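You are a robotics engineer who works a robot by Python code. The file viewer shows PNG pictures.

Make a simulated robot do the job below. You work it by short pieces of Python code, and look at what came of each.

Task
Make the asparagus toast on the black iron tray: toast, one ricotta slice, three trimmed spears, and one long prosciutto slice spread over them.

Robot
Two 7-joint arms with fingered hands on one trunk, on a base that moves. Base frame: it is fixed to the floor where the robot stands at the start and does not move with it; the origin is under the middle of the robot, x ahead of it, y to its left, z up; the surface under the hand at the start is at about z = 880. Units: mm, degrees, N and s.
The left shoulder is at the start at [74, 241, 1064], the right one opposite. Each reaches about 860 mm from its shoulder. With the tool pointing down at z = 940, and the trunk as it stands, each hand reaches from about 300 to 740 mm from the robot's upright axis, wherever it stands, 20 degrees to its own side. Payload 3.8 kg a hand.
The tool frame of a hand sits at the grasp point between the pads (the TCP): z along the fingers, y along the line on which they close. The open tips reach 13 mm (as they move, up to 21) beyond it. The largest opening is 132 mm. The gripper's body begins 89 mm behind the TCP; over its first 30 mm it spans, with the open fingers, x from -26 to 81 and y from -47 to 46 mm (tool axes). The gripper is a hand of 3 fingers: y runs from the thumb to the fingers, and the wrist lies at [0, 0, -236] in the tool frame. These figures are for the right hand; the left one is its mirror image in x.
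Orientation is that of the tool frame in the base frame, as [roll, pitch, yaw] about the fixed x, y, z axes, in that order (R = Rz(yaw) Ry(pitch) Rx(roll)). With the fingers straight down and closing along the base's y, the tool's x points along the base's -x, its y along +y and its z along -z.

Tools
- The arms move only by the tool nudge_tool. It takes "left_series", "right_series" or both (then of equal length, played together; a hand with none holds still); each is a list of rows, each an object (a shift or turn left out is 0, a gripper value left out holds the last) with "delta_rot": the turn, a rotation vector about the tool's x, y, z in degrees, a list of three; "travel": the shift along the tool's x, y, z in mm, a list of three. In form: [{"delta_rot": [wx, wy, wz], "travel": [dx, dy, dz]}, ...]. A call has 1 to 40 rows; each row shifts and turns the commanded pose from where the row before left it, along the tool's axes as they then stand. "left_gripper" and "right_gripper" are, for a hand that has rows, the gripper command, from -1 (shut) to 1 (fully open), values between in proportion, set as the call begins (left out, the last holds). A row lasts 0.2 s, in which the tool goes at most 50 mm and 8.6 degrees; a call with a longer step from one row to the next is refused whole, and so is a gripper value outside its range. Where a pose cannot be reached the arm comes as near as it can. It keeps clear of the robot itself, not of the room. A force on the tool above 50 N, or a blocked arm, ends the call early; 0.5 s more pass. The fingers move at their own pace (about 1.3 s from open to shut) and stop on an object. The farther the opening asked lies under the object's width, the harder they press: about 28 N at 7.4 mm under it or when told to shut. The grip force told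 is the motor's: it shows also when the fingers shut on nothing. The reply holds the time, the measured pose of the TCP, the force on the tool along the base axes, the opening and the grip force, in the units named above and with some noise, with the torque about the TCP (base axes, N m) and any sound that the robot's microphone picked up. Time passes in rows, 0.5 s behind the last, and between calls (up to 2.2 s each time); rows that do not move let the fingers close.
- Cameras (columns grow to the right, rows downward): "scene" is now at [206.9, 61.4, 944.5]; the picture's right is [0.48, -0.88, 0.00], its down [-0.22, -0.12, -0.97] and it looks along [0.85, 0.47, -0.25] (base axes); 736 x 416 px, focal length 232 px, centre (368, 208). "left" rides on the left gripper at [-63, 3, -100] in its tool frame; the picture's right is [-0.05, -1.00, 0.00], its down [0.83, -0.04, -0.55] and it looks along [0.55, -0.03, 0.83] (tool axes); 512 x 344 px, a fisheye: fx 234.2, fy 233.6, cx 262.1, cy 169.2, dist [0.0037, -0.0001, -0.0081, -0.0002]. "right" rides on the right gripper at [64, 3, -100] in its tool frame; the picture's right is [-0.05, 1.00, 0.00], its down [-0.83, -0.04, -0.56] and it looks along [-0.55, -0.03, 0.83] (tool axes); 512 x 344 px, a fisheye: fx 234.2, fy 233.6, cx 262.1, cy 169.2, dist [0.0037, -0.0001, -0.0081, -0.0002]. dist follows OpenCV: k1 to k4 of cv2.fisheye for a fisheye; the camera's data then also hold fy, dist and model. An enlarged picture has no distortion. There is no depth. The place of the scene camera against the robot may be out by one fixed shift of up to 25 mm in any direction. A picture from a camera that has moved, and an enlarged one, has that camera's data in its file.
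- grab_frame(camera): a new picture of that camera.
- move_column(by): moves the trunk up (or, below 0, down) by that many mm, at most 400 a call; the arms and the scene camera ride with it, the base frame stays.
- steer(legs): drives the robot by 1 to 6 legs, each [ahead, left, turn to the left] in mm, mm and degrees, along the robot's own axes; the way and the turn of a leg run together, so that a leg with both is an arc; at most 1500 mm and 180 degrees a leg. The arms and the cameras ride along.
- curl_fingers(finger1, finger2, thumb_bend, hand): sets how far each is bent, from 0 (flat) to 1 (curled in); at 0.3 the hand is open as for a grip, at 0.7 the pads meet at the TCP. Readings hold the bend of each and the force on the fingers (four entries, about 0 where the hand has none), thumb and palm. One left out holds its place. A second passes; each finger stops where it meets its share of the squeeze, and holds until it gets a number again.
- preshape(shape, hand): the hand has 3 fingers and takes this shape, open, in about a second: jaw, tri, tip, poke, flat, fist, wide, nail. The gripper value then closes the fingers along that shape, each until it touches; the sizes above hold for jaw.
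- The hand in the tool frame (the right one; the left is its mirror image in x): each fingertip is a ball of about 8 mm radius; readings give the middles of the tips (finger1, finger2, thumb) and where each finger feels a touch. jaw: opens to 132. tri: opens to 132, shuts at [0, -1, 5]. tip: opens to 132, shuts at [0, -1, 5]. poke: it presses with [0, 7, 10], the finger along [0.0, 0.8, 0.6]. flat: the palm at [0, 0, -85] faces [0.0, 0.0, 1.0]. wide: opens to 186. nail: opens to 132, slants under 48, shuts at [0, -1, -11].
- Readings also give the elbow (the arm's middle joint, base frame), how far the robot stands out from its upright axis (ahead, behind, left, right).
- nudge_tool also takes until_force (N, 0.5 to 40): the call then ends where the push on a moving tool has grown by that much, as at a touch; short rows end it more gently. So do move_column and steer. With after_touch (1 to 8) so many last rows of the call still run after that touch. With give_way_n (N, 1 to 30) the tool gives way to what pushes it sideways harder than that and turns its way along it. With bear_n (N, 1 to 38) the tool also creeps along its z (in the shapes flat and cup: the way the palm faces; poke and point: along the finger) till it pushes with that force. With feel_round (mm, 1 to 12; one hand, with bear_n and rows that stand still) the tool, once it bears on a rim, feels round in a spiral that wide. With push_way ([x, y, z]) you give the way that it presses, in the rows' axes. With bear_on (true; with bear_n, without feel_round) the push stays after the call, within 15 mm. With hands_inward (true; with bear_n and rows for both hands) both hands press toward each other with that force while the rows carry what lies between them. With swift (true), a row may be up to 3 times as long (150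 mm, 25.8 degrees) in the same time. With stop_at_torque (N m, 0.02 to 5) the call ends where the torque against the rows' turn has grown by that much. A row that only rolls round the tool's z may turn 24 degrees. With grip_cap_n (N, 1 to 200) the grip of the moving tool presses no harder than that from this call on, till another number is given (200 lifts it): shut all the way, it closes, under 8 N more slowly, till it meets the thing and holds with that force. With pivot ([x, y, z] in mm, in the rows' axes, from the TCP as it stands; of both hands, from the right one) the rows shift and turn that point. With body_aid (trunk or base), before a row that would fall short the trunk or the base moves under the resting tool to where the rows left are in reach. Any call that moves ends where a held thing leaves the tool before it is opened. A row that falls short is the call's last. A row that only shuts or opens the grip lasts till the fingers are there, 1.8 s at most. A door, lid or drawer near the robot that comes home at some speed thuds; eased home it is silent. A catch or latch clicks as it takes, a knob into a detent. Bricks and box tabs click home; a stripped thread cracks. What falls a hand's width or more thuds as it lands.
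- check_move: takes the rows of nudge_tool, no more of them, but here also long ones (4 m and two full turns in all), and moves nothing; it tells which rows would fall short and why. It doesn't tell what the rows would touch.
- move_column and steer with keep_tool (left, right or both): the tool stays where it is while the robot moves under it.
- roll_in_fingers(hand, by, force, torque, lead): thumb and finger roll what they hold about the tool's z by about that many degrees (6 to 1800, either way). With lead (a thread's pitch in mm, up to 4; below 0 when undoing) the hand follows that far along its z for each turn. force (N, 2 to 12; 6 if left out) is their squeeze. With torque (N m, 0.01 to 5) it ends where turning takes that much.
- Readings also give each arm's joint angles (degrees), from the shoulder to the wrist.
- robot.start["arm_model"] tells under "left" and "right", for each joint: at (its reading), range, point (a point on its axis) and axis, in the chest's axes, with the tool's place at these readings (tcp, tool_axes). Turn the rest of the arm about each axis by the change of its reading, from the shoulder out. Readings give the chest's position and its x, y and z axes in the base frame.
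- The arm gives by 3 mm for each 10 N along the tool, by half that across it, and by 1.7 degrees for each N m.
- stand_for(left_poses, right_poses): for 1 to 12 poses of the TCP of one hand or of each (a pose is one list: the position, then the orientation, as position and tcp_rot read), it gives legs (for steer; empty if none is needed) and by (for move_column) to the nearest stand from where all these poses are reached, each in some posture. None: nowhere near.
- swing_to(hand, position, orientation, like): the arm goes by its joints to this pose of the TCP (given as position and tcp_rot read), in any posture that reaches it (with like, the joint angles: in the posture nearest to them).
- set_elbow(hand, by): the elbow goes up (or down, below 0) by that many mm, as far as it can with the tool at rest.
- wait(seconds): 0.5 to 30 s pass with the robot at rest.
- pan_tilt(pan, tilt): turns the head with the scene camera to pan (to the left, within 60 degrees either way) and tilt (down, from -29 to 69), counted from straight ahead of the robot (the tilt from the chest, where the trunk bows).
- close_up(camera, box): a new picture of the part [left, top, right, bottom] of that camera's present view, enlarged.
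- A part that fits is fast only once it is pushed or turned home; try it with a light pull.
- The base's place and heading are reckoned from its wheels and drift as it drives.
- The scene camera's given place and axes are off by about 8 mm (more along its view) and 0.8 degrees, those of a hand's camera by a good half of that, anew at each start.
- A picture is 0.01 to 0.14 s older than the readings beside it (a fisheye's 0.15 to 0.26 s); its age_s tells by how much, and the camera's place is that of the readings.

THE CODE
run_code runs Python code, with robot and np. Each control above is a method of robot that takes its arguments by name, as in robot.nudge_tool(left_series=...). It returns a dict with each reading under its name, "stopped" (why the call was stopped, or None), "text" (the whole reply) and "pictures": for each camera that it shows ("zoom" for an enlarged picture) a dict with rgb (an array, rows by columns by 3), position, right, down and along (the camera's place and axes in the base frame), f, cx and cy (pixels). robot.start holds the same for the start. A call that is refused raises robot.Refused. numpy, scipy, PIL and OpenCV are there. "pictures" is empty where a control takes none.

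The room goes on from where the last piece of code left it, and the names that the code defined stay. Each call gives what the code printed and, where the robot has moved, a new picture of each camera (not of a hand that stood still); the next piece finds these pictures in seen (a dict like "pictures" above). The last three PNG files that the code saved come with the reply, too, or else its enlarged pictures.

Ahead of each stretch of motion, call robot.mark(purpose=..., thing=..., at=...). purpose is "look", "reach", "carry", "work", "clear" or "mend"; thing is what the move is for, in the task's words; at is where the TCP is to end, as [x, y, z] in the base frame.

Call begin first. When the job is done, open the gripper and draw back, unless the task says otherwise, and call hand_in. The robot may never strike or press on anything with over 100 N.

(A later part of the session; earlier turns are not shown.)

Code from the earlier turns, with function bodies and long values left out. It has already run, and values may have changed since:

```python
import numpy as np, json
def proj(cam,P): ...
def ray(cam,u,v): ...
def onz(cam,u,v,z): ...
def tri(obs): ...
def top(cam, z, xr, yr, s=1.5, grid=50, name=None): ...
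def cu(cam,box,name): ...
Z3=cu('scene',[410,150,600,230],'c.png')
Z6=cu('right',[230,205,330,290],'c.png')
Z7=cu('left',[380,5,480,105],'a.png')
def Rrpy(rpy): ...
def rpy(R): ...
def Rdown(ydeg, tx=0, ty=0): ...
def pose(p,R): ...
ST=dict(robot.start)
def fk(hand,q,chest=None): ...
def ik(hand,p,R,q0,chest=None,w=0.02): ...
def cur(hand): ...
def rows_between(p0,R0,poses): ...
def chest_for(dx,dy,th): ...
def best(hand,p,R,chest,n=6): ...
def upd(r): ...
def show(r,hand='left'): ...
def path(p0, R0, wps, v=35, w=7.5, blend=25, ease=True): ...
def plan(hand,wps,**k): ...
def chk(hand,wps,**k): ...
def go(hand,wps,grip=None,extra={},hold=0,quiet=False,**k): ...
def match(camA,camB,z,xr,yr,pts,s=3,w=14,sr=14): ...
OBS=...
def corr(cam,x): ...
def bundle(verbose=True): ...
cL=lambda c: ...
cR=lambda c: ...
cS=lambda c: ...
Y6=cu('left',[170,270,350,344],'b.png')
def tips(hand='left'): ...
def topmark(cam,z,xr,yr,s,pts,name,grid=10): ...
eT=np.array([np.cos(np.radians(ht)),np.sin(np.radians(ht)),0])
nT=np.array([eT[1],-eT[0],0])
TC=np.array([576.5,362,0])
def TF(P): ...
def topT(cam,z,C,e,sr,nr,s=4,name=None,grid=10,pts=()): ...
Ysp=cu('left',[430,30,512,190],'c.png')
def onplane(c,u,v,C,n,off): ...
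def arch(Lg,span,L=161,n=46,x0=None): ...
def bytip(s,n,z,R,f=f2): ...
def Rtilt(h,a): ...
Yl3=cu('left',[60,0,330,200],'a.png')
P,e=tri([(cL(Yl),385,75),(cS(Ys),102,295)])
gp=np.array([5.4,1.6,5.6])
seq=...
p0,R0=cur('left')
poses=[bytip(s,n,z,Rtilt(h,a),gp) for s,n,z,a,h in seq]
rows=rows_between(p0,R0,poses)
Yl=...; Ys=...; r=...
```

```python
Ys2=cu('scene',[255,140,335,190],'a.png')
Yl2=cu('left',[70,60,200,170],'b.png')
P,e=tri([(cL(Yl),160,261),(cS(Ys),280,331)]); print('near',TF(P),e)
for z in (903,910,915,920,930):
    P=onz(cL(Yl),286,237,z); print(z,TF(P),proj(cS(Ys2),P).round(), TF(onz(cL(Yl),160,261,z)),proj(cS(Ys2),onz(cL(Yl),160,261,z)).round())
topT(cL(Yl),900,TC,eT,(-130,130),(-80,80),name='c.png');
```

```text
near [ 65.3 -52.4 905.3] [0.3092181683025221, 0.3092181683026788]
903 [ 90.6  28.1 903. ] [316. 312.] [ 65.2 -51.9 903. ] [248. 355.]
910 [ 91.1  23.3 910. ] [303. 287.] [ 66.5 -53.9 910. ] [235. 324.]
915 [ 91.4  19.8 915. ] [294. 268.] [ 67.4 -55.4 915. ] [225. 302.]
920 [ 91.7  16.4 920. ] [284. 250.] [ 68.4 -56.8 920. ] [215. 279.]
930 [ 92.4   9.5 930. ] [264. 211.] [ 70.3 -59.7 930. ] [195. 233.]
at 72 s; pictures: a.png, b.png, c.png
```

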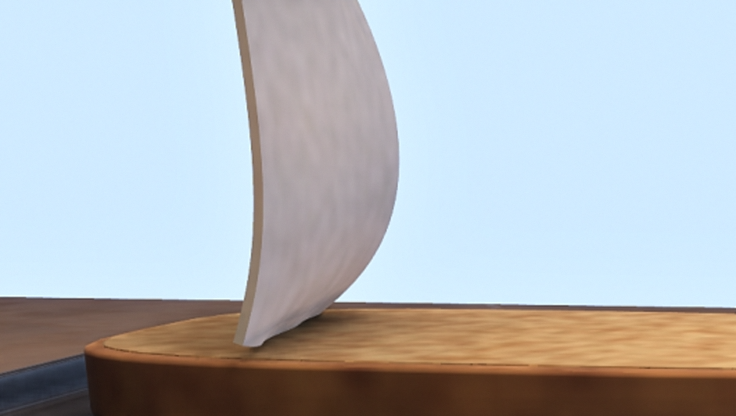

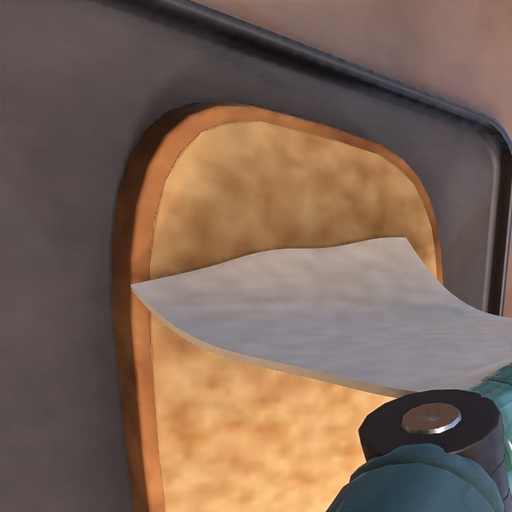

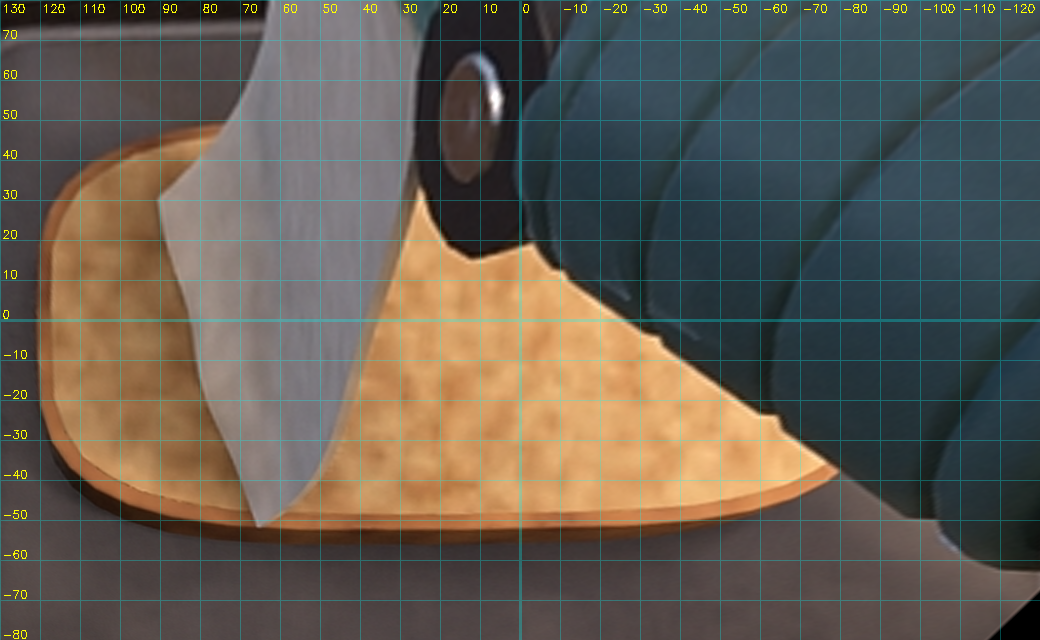

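```python
seq=[(74,-4,1056,56,218),(79,0,1063,56,218),(86,4,1067,56,218),(92,7,1068,56,218)]
p0,R0=cur('left')
poses=[bytip(s,n,z,Rtilt(h,a),gp) for s,n,z,a,h in seq]
r=upd(robot.nudge_tool(left_series=rows_between(p0,R0,poses)+[{'travel':[0,0,0]}])); show(r)
print([TF(t) for t in tips()])
Ys=cu('scene',[225,85,365,200],'a.png')
Yl=cu('left',[60,50,220,210],'b.png')
```

```text
t 73.8 stopped None
   position [547.0, 453.1, 1072.5]
   tcp_rot [-124.0, 0.0, -51.7]
   ft_force [0.1, 0.2, -0.4]
   moment [0.0, 0.0, -0.01]
   gripper_width 0.1
   finger_force 7.9
   finger forces [0.0, 0.0, 0.0, 0.0, 0.0, 0.1]
   fingertips [[-12.4, 2.2, 6.3], [10.9, 7.3, 6.3], [-0.2, -4.1, 5.0]]
   joint angles [122.0, 104.5, -79.2, 124.6, -125.1, 88.2, 85.6]
   ["left joints allow a turn about the tool's z of: [250.0, -80.0]"]
[array([ 108.7,    3.3, 1067.2]), array([  85.7,    7.9, 1062.9]), array([  97.9,    9.5, 1073.1])]
at 74 s; pictures: scene, left, a.png, b.png
```

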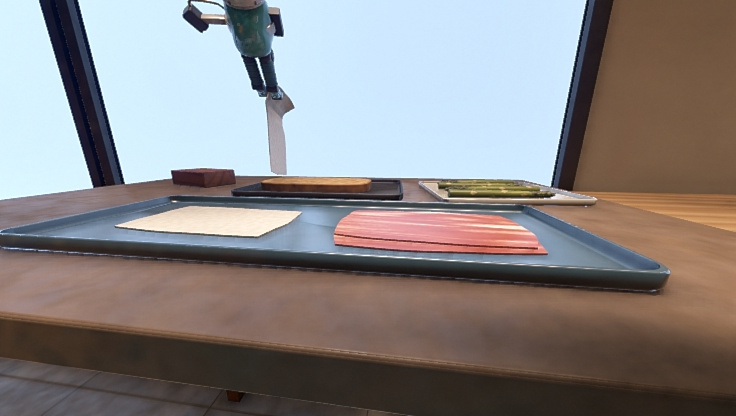

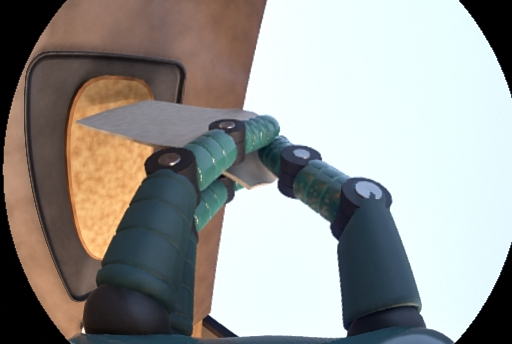

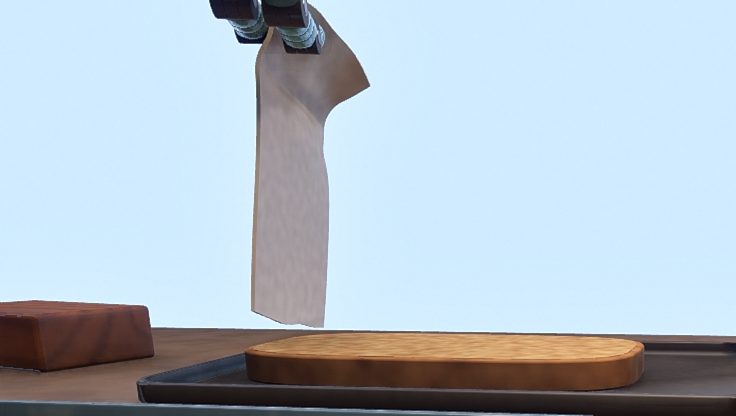

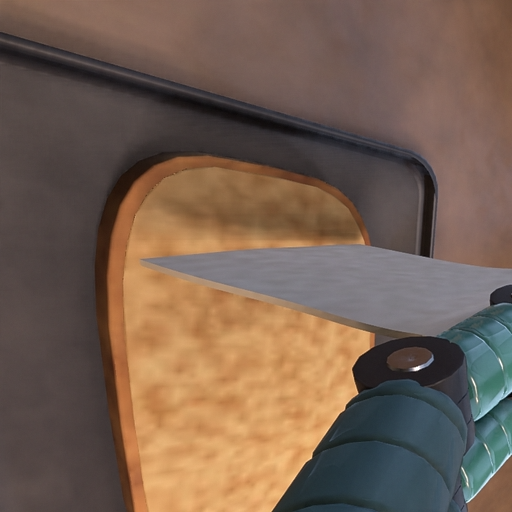

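```python
for nm,o in dict(near=[(cL(Yl),141,260),(cS(Ys),253,311)],far=[(cL(Yl),352,244),(cS(Ys),323,327)]).items():
    P,e=tri(o); print(nm,TF(P),np.round(e,1))
Pg=cur('left')[0]+cur('left')[1]@gp; print(TF(Pg))
```

```text
near [ 89.3 -53.  926. ] [6.3 6.3]
far [ 98.3  26.3 909.7] [5. 5.]
[  91.7    8.7 1068. ]
at 74 s; pictures: none, as the robot has not moved
```

```python
Ys=cu('scene',[225,85,365,200],'a.png')
Yl=cu('left',[60,50,220,210],'b.png')
```

```text
at 77 s; pictures: a.png, b.png
```

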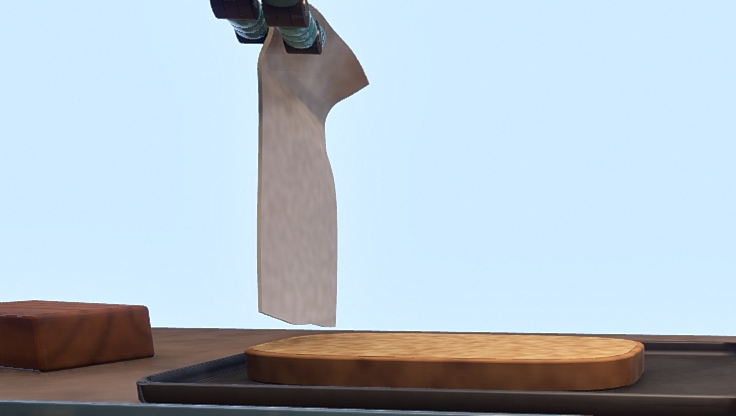

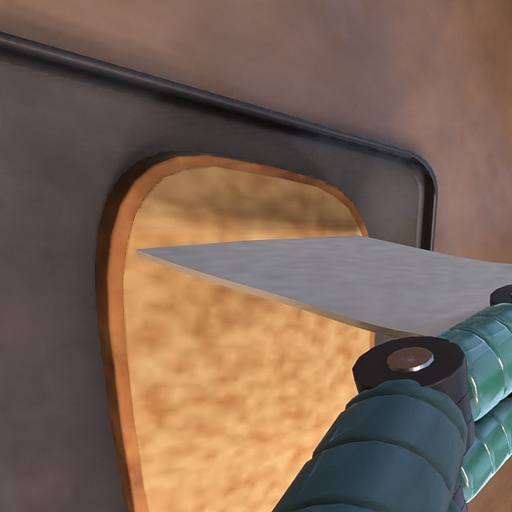

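```python
seq=[(95,13,1067,56,214),(99,19,1066,56,208),(103,22,1063,56,204),(103,23,1059,56,203),(98,22,1054,56,203),(88,20,1047,56,203),(75,17,1039,56,203),(60,13,1028,56,203),(43,9,1014,55,203),(26,4,998,54,203),(10,0,981,53,203),(-6,-4,963,51,203),(-20,-7,947,50,203),(-32,-9,935,49,203),(-40,-10,928,48,203)]
p0,R0=cur('left')
poses=[bytip(s,n,z,Rtilt(h,a),gp) for s,n,z,a,h in seq]
rows=rows_between(p0,R0,poses)
r=robot.check_move(left_series=rows); print(r['text'])
if 'every row' in r['text']:
    r=upd(robot.nudge_tool(left_series=rows)); show(r)
    print([TF(t) for t in tips()])
    Ys=cu('scene',[255,130,395,209],'a.png')
    Yl=cu('left',[60,0,330,240],'b.png')
    topT(cL(Yl),900,TC,eT,(-130,130),(-80,80),name='c.png',pts=tips());
```

```text
every row is in reach
left fingertips at the last pose, as now bent (base frame): [[574.0, 337.0, 927.0], [580.0, 314.0, 924.0], [581.0, 327.0, 932.0]]
t 82.1 stopped None
   position [575.6, 325.3, 932.8]
   tcp_rot [-131.9, 0.0, -67.0]
   ft_force [-0.4, 0.3, 0.4]
   moment [-0.02, -0.01, 0.01]
   gripper_width 0.1
   finger_force 7.9
   finger forces [0.0, 0.0, 0.0, 0.0, 0.0, 0.0]
   fingertips [[-12.1, 1.2, 5.9], [10.9, 7.3, 6.3], [-0.2, -4.1, 5.0]]
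   joint angles [116.2, 88.8, -90.2, 127.7, -132.2, 78.1, 97.8]
   ["left joints allow a turn about the tool's z of: [280.0, -80.0]"]
[array([-21.9, -10.4, 928. ]), array([-45.1, -13. , 923.2]), array([-33.6,  -7. , 932.5])]
at 82 s; pictures: scene, left, a.png, b.png, c.png
```

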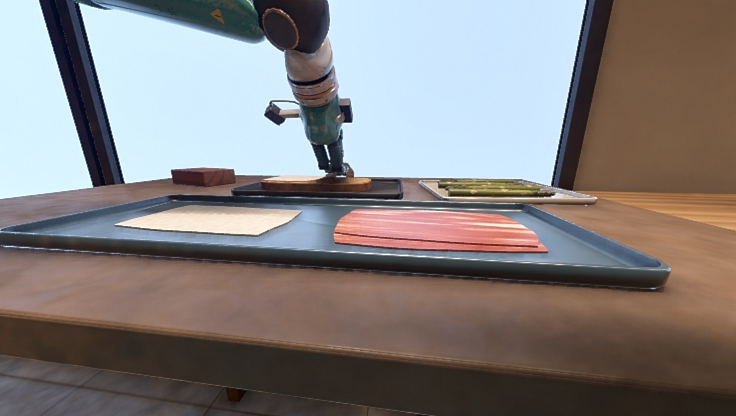

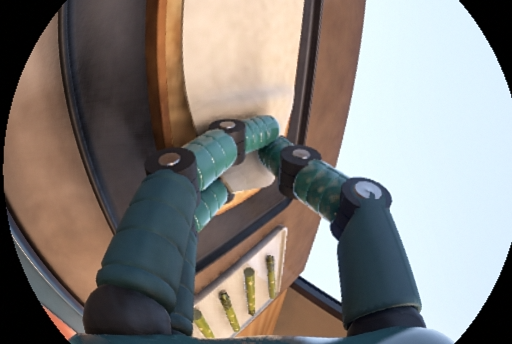

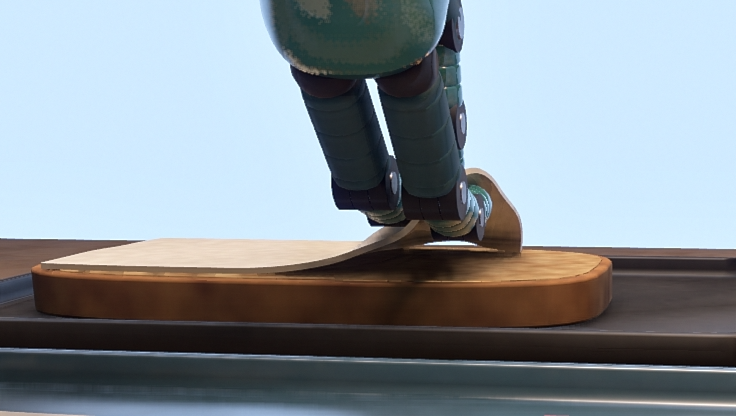

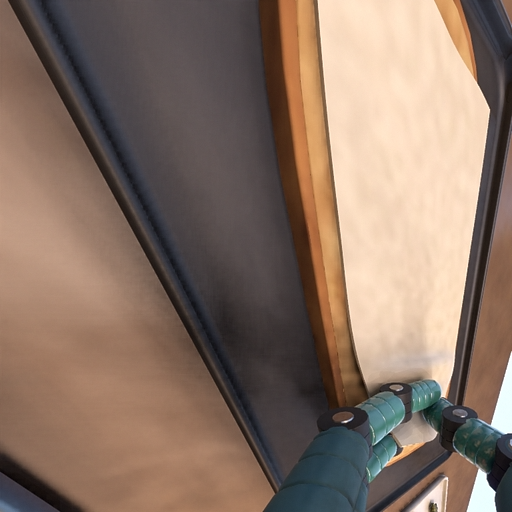

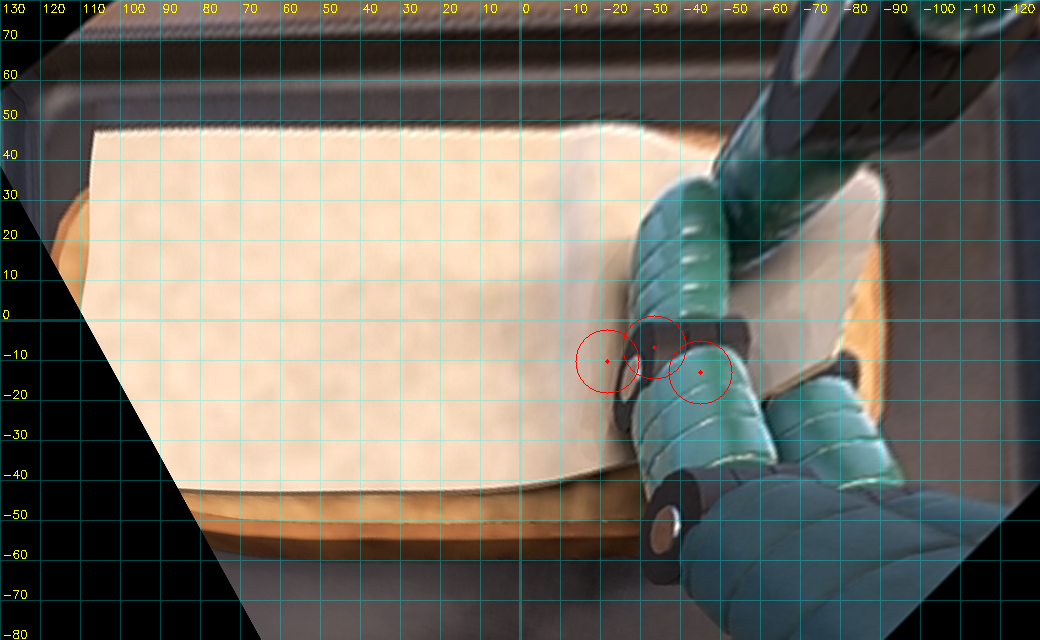

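```python
Ys2=cu('scene',[310,150,370,195],'a.png')
Yr=cu('right',[340,175,410,245],'b.png')
Yl2=cu('left',[200,90,320,210],'c.png')
```

```text
at 82 s; pictures: a.png, b.png, c.png
```

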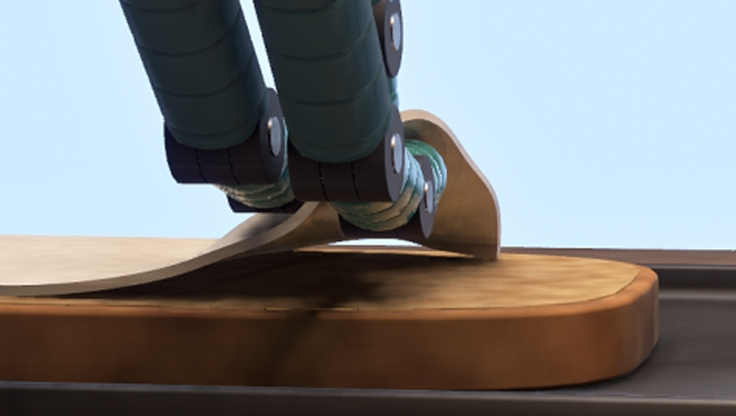

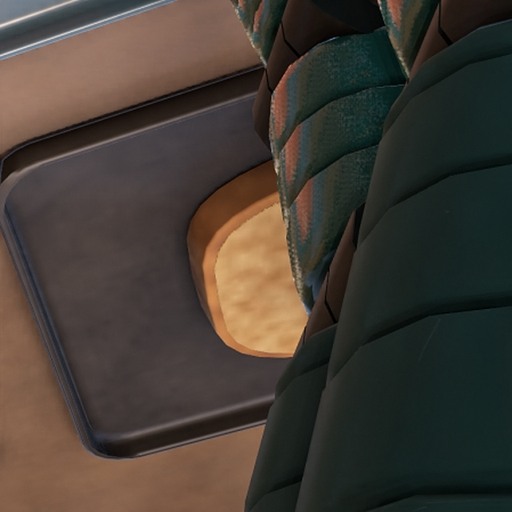

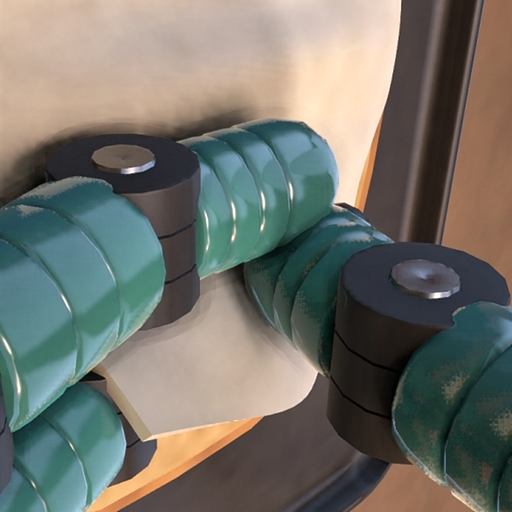

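```python
p0,R0=cur('left')
seq=[(-41,-10.5,932,48,203),(-45,-11.5,935,48,203),(-49,-12.5,934,48,203),(-50,-13,930,48,203)]
poses=[bytip(s,n,z,Rtilt(h,a),gp) for s,n,z,a,h in seq]
r=upd(robot.nudge_tool(left_series=rows_between(p0,R0,poses)))
robot.mark(purpose='clear',thing='ricotta slice',at=[float(a) for a in TC-75*eT-8*nT+[0,0,940]])
p0,R0=cur('left')
poses=[(p0+[0,0,3]+3*nT,R0),(p0+[0,0,5]+6*nT-3*eT,R0),(p0+[0,0,5]+6*nT-8*eT,R0),(p0+[0,0,5]+6*nT-13*eT,R0)]
r=upd(robot.nudge_tool(left_series=rows_between(p0,R0,poses),left_gripper=22/66-1,grip_cap_n=12)); show(r)
print([TF(t) for t in tips()])
Ys=cu('scene',[255,130,395,209],'a.png')
Yl=cu('left',[60,0,330,240],'b.png')
topT(cL(Yl),901,TC,eT,(-130,130),(-80,80),name='c.png',pts=tips());
```

```text
t 84.5 stopped None
   position [587.0, 304.0, 940.8]
   tcp_rot [-131.9, 0.0, -67.0]
   ft_force [0.3, -0.3, 0.1]
   moment [0.02, -0.01, 0.04]
   gripper_width 22.6
   finger_force 0.1
   finger forces [0.0, 0.0, 0.0, 0.1, 0.0, 0.0]
   fingertips [[-12.2, 18.6, 4.4], [11.1, 18.5, 4.9], [-0.1, -20.8, 3.2]]
   joint angles [116.9, 84.5, -88.6, 125.3, -130.7, 80.5, 98.0]
   ["left joints allow a turn about the tool's z of: [290.0, -80.0]"]
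[array([-46.4, -19.7, 924. ]), array([-69.6, -18.1, 923.8]), array([-57.1,   6.3, 954.1])]
at 85 s; pictures: scene, left, a.png, b.png, c.png
```

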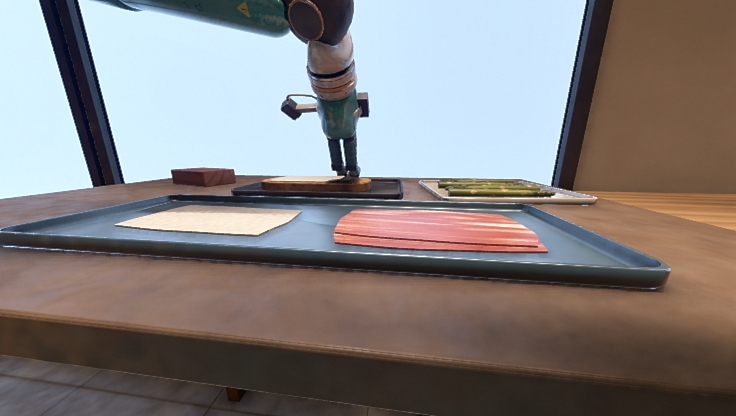

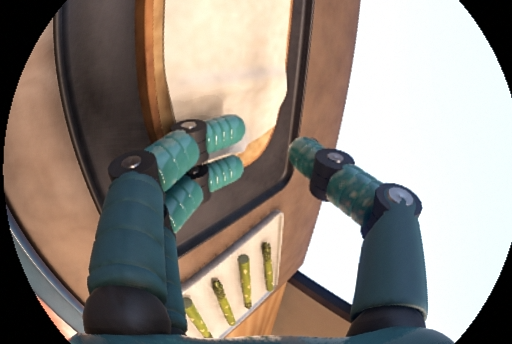

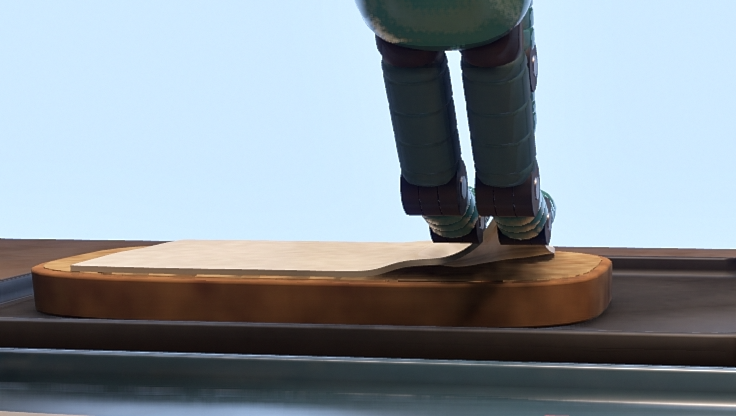

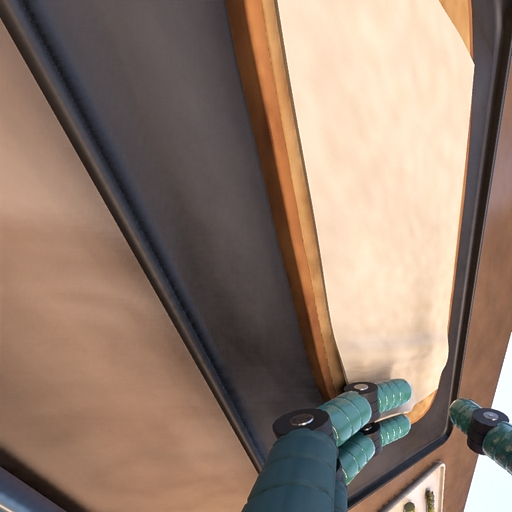

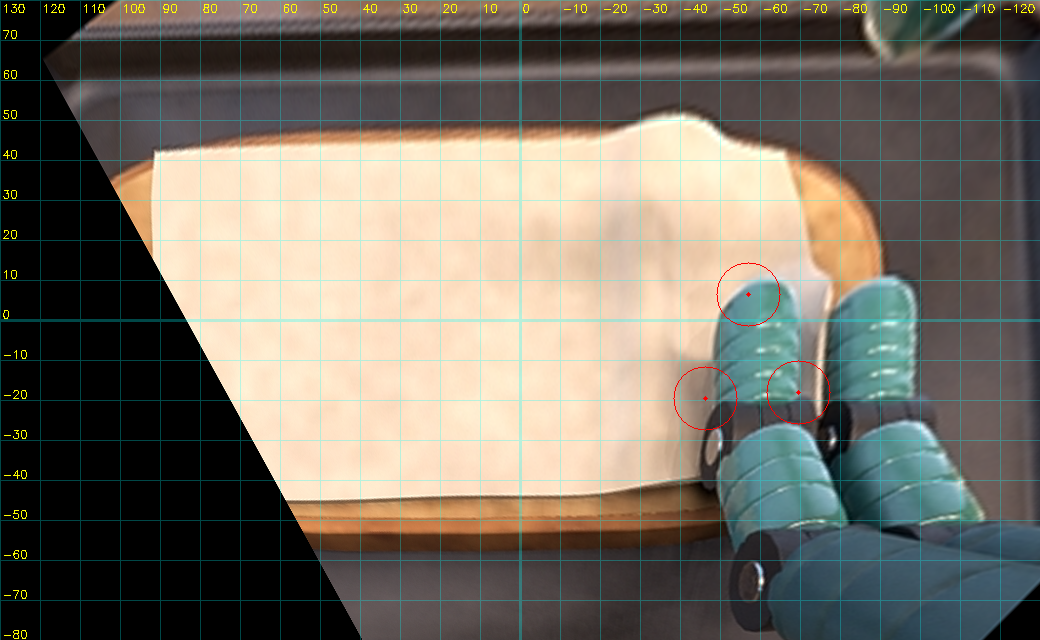

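```python
p0,R0=cur('left')
W1=np.array([592,268,985.])
poses=[(p0-5*eT+[0,0,1],R0),(p0-13*eT+[0,0,4],R0),(p0-20*eT+[0,0,12],Rtilt(203.5,45))]
poses+=path(poses[-1][0],poses[-1][1],[(W1,Rdown(217))],v=15,w=8)
rows=rows_between(p0,R0,poses)
r=robot.check_move(left_series=rows); print(r['text'])
robot.mark(purpose='clear',thing='ricotta slice',at=[592,268,985])
r=upd(robot.nudge_tool(left_series=rows,left_gripper=30/66-1)); show(r)
Ys=cu('scene',[255,150,395,209],'a.png')
Yl=cu('left',[130,0,400,130],'b.png')
Ysp2=cu('left',[170,150,370,300],'c.png')
```

```text
every row is in reach
left fingertips at the last pose, as now bent (base frame): [[569.0, 266.0, 979.0], [584.0, 247.0, 979.0], [608.0, 280.0, 980.0]]
t 87.1 stopped None
   position [592.6, 267.4, 983.0]
   tcp_rot [179.5, 0.3, -52.9]
   ft_force [0.0, 0.0, 0.3]
   moment [0.0, 0.03, 0.0]
   gripper_width 30.2
   finger_force 0.0
   finger forces [0.0, 0.1, 0.0, 0.1, 0.0, 0.0]
   fingertips [[-12.3, 22.7, 4.7], [11.7, 23.6, 5.4], [-0.6, -23.5, 4.5]]
   joint angles [123.1, 68.0, -80.1, 76.1, -75.8, 98.0, 73.2]
   ["left joints allow a turn about the tool's z of: [240.0, -100.0]"]
at 87 s; pictures: scene, left, a.png, b.png, c.png
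```

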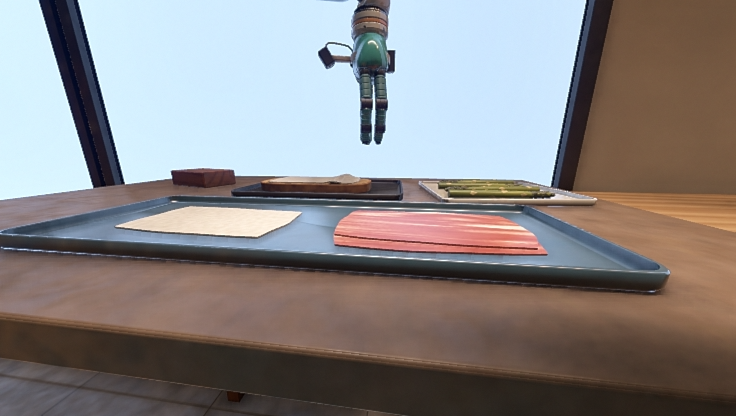

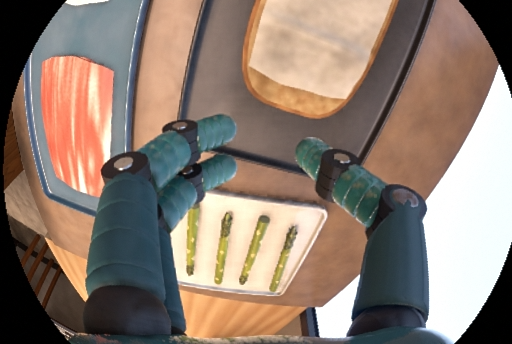

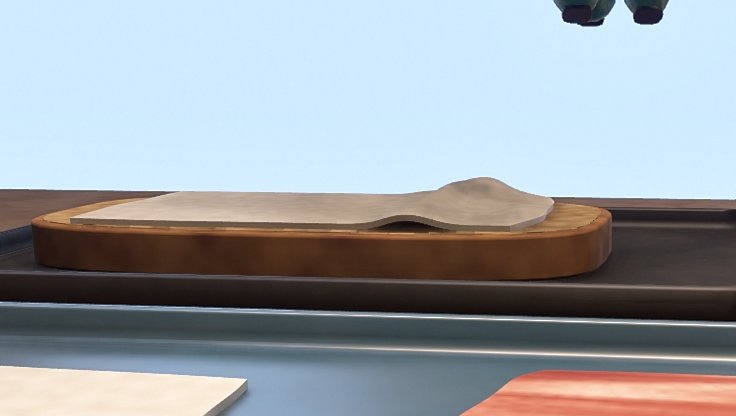

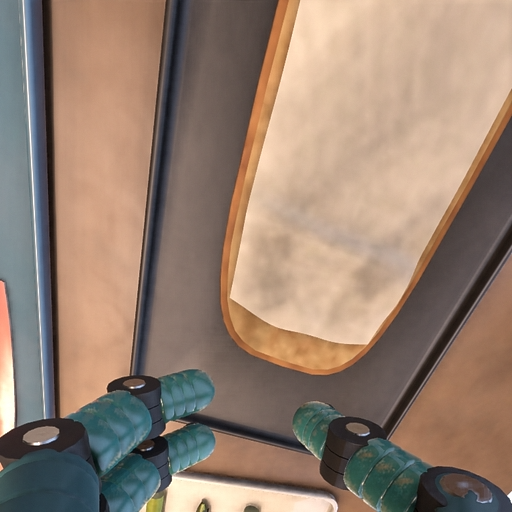

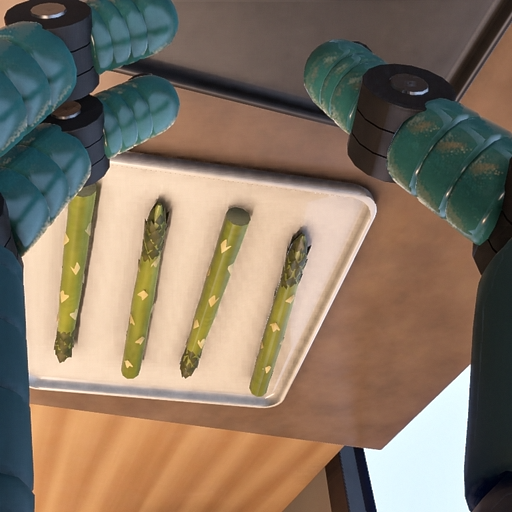

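```python
OBS['sp1butt']+=[('L',Y6,135,235),('L',Ysp,293,455)]
OBS['sp1tip']=[('R',Z6,50,222),('L',Ysp,441,451),('L',Ysp2,62,363),('S',Z3,566,221)]
OBS['sp2tip']=[('R',Z6,397,166),('L',Z7,311,94),('S',Z3,133,200),('L',Y6,216,236),('L',Ysp,313,420),('L',Ysp2,162,197)]
OBS['sp2butt']=[('R',Z6,97,277),('L',Ysp,495,409),('L',Ysp2,130,372)]
OBS['sp3butt']=[('R',Z6,430,218),('L',Y6,303,236),('L',Ysp,346,381),('L',Ysp2,238,216),('S',Z3,111,187)]
OBS['sp3tip']=[('R',Z6,133,315),('L',Ysp2,187,378)]
OBS['sp4tip']=[('R',Z6,446,265),('L',Y6,381,239),('L',Ysp,383,333),('L',Ysp2,303,227)]
OBS['sp4butt']=[('R',Z6,172,370),('L',Ysp2,259,391)]
PT=bundle()
for i in '1234':
    a,b=PT['sp%stip'%i],PT['sp%sbutt'%i]; d=a-b
    print(i,((a+b)/2).round(1),'len',np.linalg.norm(d).round(1),'normal heading',(np.degrees(np.arctan2(d[1],d[0]))-90)%180)
top(cL(Ysp2),892,(570,830),(-70,220),3.4,grid=20,name='a.png')
topT(cL(Yl),902,TC,eT,(-130,130),(-80,80),name='b.png');
```

```text
L [-3.21  6.88  0.36  0.29 -0.41  0.46]
R [-0.27  4.08 -4.79 -0.42 -0.13 -0.06]
S [  4.18 -15.33  -0.84   0.22  -0.2   -0.19]
ric_fl [361.5 433.6 888.9] [0.3, 0.6, 1.5, 0.7]
ric_fr [426.4 285.9 889. ] [0.4, 0.4, 0.2]
ric_nrt [349.1 250.3 889.7] [0.3, 0.4, 0.2]
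ric_nrb [332.1 246.7 887.1] [0.2, 0.2, 0.1]
ric_nlb [276.3 397.  886.5] [0.1, 0.5, 0.1]
ric_nlt [281.9 397.2 889.3] [0.2, 0.1]
pro_fl [458.3 209.7 888.3] [0.3, 0.6, 1.5]
pro_fr [505.   51.7 889.8] [0.4, 1.1, 1.1, 0.1]
pro_nrb [416.   19.3 887.7] [0.4, 1.8, 0.2, 2.5]
pro_nrt [420.   25.1 889.3] [0.1, 0.1]
pro_nlb [354.7 169.7 887.1] [0.3, 0.5, 0.8]
sp1butt [604.9 125.  892.3] [0.2, 0.7, 0.4, 0.7, 0.4, 0.8]
toast0 [485.1 598.1 935.9] [0.0, 0.0]
toast1 [528.6 597.9 935.7] [0.3, 0.1]
toast2 [485.5 636.8 936.1] [0.1, 0.0]
toast3 [528.9 636.4 936.3] [0.2, 0.1]
toast4 [485.9 675.2 936.7] [0.2, 0.0]
toast5 [529.5 675.  936.6] [0.1, 0.0]
sp1tip [675.6 -26.9 893.7] [0.7, 1.1, 2.5, 0.9]
sp2tip [642.3 140.7 892.2] [0.8, 1.8, 1.2, 0.2, 4.6, 1.0]
sp2butt [719.3  -7.8 895.2] [0.9, 2.9, 0.3]
sp3butt [681.1 158.6 893.1] [0.6, 0.4, 0.6, 0.7, 0.2]
sp3tip [757.2   8.2 892.6] [0.7, 0.6]
sp4tip [718.2 171.2 892. ] [1.9, 0.5, 1.2, 2.5]
sp4butt [810.7  26.6 892. ] [0.1, 0.1]
cost 19.39613814792029
1 [640.2  49.  893. ] len 167.6 normal heading 24.94846900695211
2 [680.8  66.4 893.7] len 167.3 normal heading 27.405235712168704
3 [719.1  83.4 892.8] len 168.6 normal heading 26.827193161997457
4 [764.4  98.9 892. ] len 171.7 normal heading 32.60491879755733
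at 87 s; pictures: a.png, b.png
```

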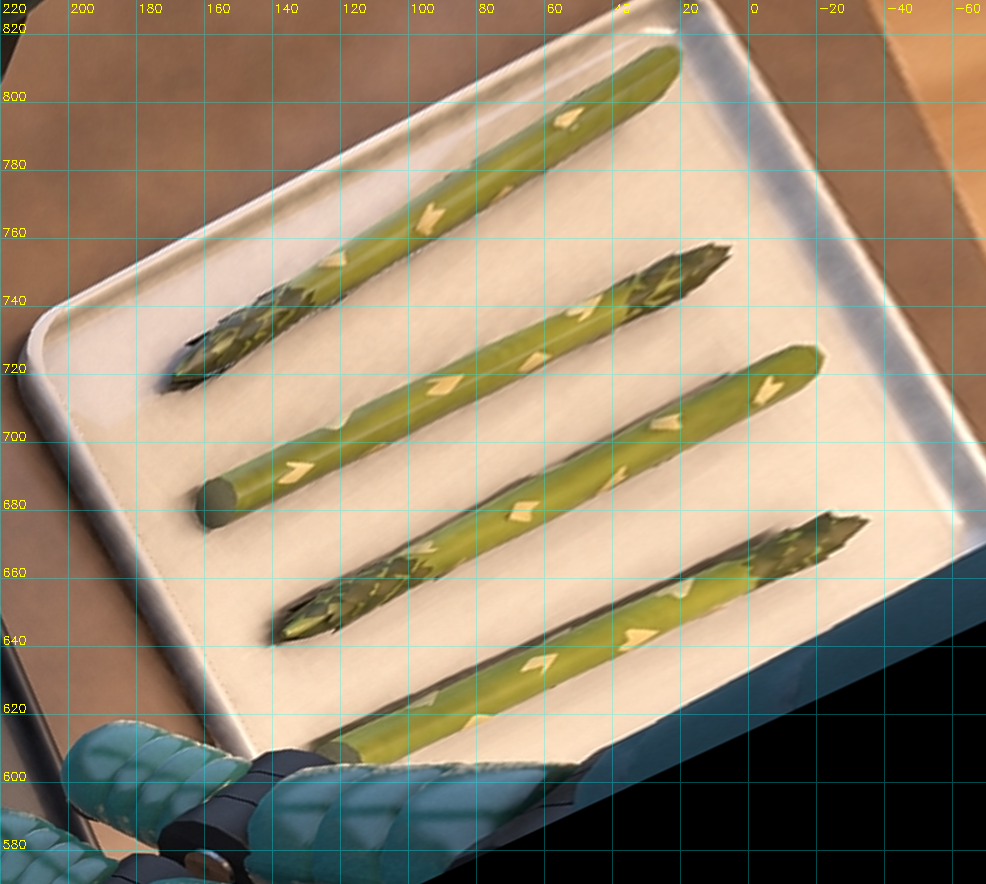

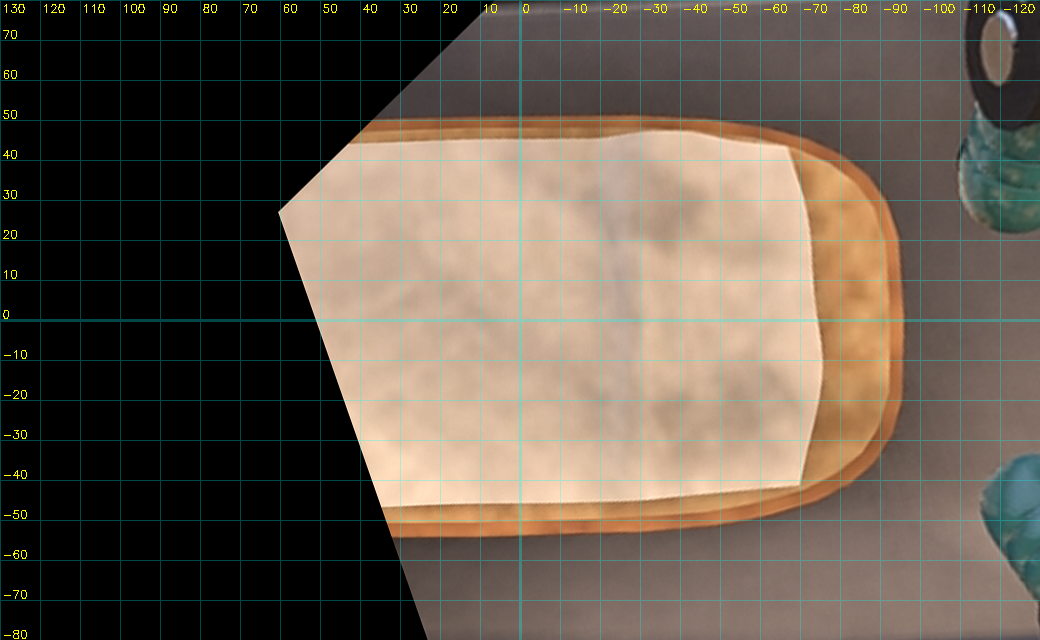

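```python
SP={i:((PT['sp%dtip'%i]+PT['sp%dbutt'%i])/2) for i in (1,2,3,4)}
robot.mark(purpose='reach',thing='first asparagus spear',at=[639,52,900])
r=upd(robot.steer(legs=[[0,0,-13]])); show(r); print(ST['robot x, y, heading'],ST['chest position'],ST['right_position'])
Yl=cu('left',[150,20,390,260],'a.png')
top(cL(Yl),892.5,(570,830),(-70,220),3.4,grid=20,name='b.png');
```

```text
t 88.4 stopped None
   position [636.8, 125.3, 983.4]
   tcp_rot [179.7, 0.3, -66.1]
   ft_force [-0.8, 0.4, 0.3]
   moment [-0.01, 0.01, 0.03]
   gripper_width 30.2
   finger_force 0.0
   finger forces [0.0, 0.0, 0.0, 0.0, 0.1, 0.1]
   fingertips [[-12.3, 22.7, 4.7], [11.7, 23.6, 5.4], [-0.6, -23.5, 4.5]]
   joint angles [123.1, 68.1, -80.1, 76.2, -75.9, 97.9, 73.3]
   []
[2.3, 2.9, -13.2] [39.8, -9.0, 1075.8] [303.9, -22.4, 1119.7]
at 88 s; pictures: scene, right, left, a.png, b.png
```

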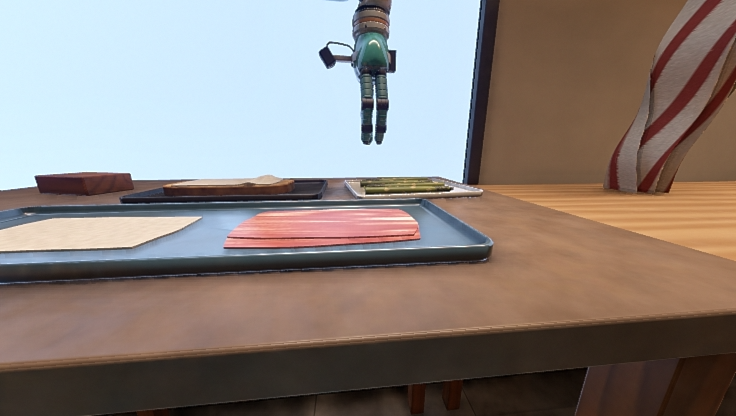

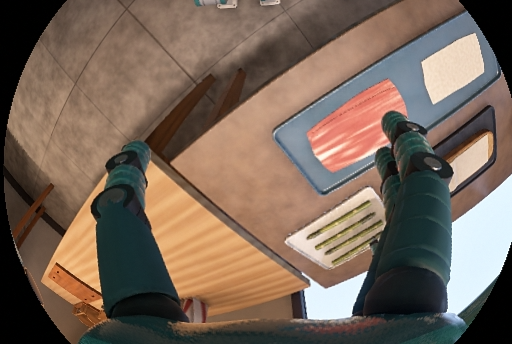

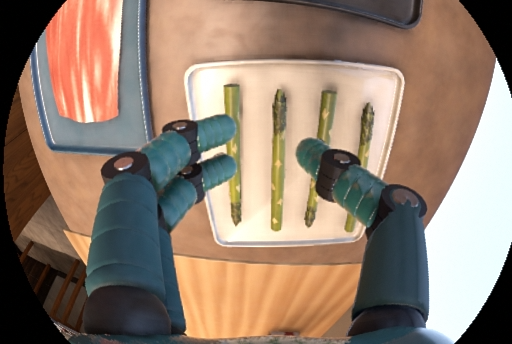

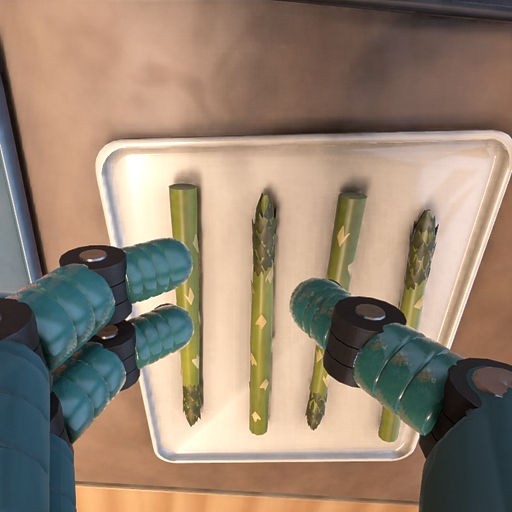

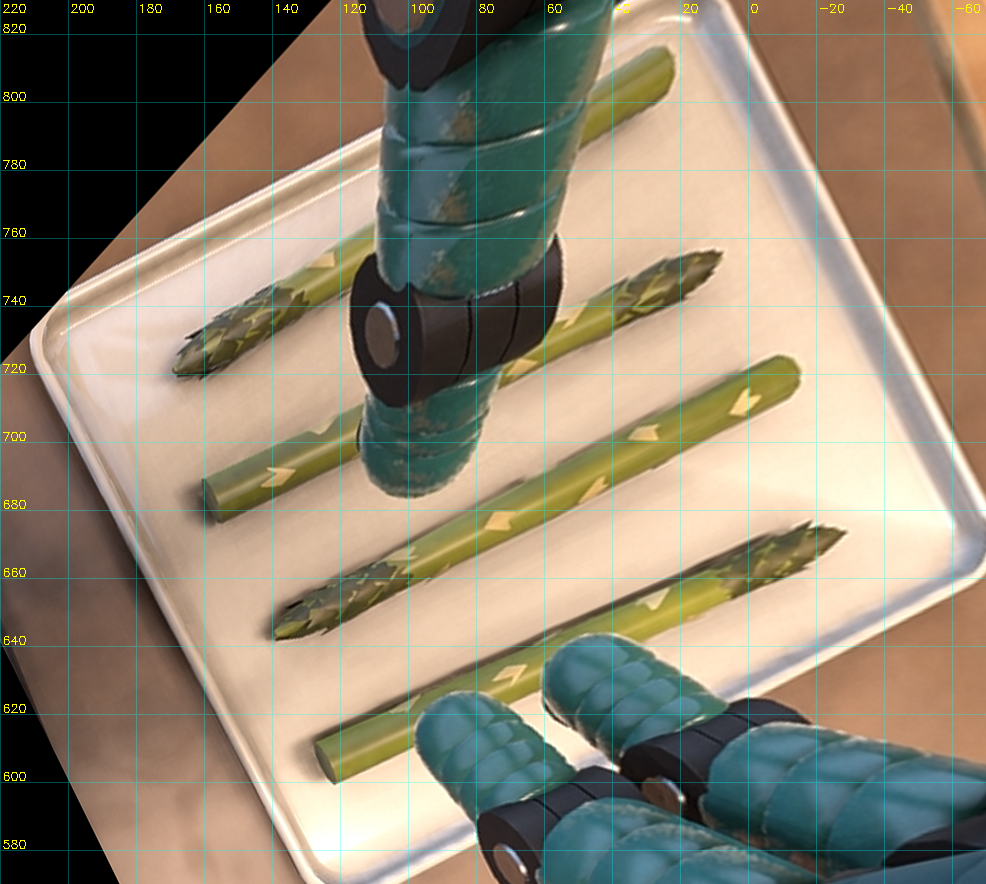

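```python
S1=np.array([638.8,50.7,0]); h1=203.8
r=go('left',[(S1+[0,8,935],Rdown(h1)),(S1+[0,0,917],Rdown(h1))],v=25,blend=15,grip=24/66-1)
Yl=cu('left',[180,20,360,260],'a.png')
def spearview(cam,C,h,z=892.5,name='b.png'):
    e=np.array([np.cos(np.radians(h-90)),np.sin(np.radians(h-90)),0])
    topT(cam,z,C,e,(-100,100),(-45,60),s=5,name=name,pts=tips())
    p,R=cur('left'); n=np.array([e[1],-e[0],0]); print('tcp s,n,z',((p-C)@e).round(1),((p-C)@n).round(1),p[2])
spearview(cL(Yl),S1,h1)
```

```text
t 90.0 stopped None
   position [639.3, 50.0, 918.4]
   tcp_rot [-179.8, 0.0, -66.2]
   ft_force [-0.4, 0.5, -0.1]
   moment [0.01, 0.01, 0.02]
   gripper_width 23.9
   finger_force 0.0
   finger forces [0.0, 0.1, 0.0, 0.0, 0.0, 0.0]
   fingertips [[-11.9, 19.7, 5.4], [11.5, 19.7, 6.1], [-1.1, -21.3, 3.8]]
   joint angles [118.7, 58.1, -81.1, 74.8, -79.2, 90.6, 80.0]
   ["left joints allow a turn about the tool's z of: [250.0, -90.0]"]
tcp s,n,z -0.8 0.2 918.4
at 90 s; pictures: scene, left, a.png, b.png
```

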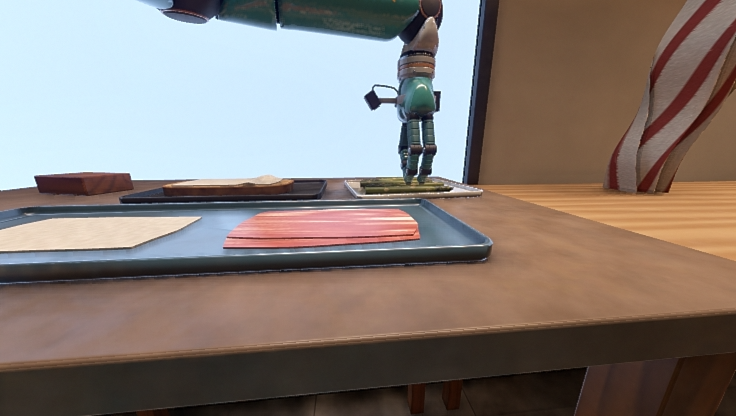

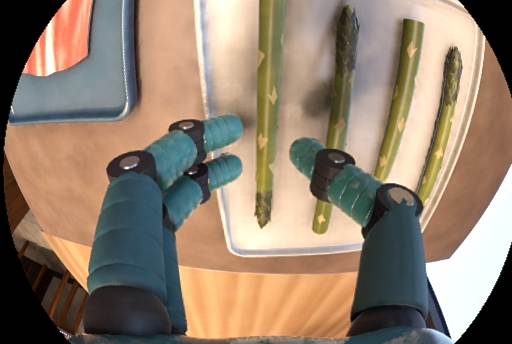

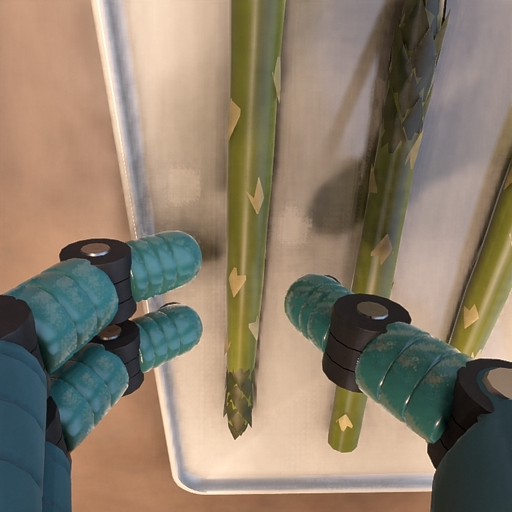

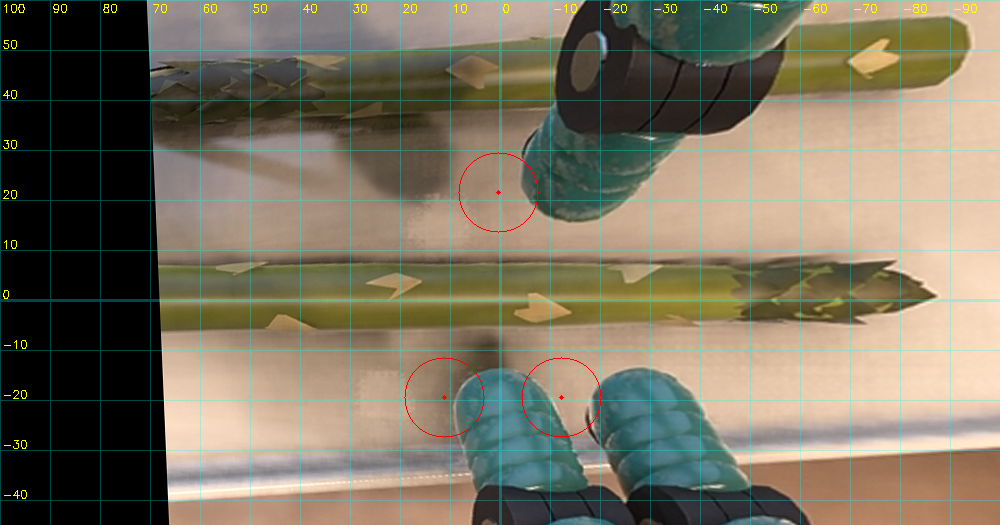

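```python
def grab_spear(C,h,dn=0.0,zend=899.0,ds=0.0):
    e=np.array([np.cos(np.radians(h-90)),np.sin(np.radians(h-90)),0]); n=np.array([e[1],-e[0],0])
    p0,R0=cur('left'); R=Rdown(h,tx=-1.0); tg=np.array([C[0],C[1],zend])+dn*n+ds*e
    poses=[(np.r_[(p0+(tg-p0)*min(1,k*2))[:2],p0[2]+(tg[2]-p0[2])*k],R) for k in (0.25,0.5,0.72,0.88,1.0)]
    r=upd(robot.nudge_tool(left_series=rows_between(p0,R0,poses),until_force=2.5)); show(r)
    r=upd(robot.nudge_tool(left_series=[{'travel':[0,0,0]}]*2,left_gripper=-1,grip_cap_n=6)); show(r)
grab_spear(S1,h1,dn=1.0)
Ys=cu('scene',[350,140,480,213],'a.png')
Yl=cu('left',[190,70,350,230],'b.png')
```

```text
t 91.3 stopped None
   position [638.3, 51.1, 899.3]
   tcp_rot [179.0, 0.1, -66.0]
   ft_force [0.3, 0.2, 0.0]
   moment [0.03, 0.0, 0.0]
   gripper_width 23.9
   finger_force 0.1
   finger forces [0.0, 0.0, 0.0, 0.1, 0.4, 0.1]
   fingertips [[-11.9, 19.7, 5.4], [11.5, 19.7, 6.1], [-1.1, -21.3, 3.8]]
   joint angles [116.7, 57.7, -81.3, 74.3, -79.1, 89.3, 79.2]
   ["left joints allow a turn about the tool's z of: [250.0, -90.0]"]
t 92.6 stopped None
   position [638.3, 51.0, 899.5]
   tcp_rot [179.0, 0.0, -66.0]
   ft_force [-0.1, -0.7, 0.8]
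   moment [0.06, -0.01, 0.01]
   gripper_width 8.6
   finger_force 5.9
   finger forces [3.7, 3.0, 0.1, 0.0, 7.1, 0.0]
   fingertips [[-12.5, 10.7, 5.3], [12.2, 11.7, 4.9], [0.4, -15.5, 3.9]]
   joint angles [116.7, 57.7, -81.3, 74.3, -79.1, 89.3, 79.3]
   ["left joints allow a turn about the tool's z of: [250.0, -90.0]"]
at 93 s; pictures: scene, left, a.png, b.png
```

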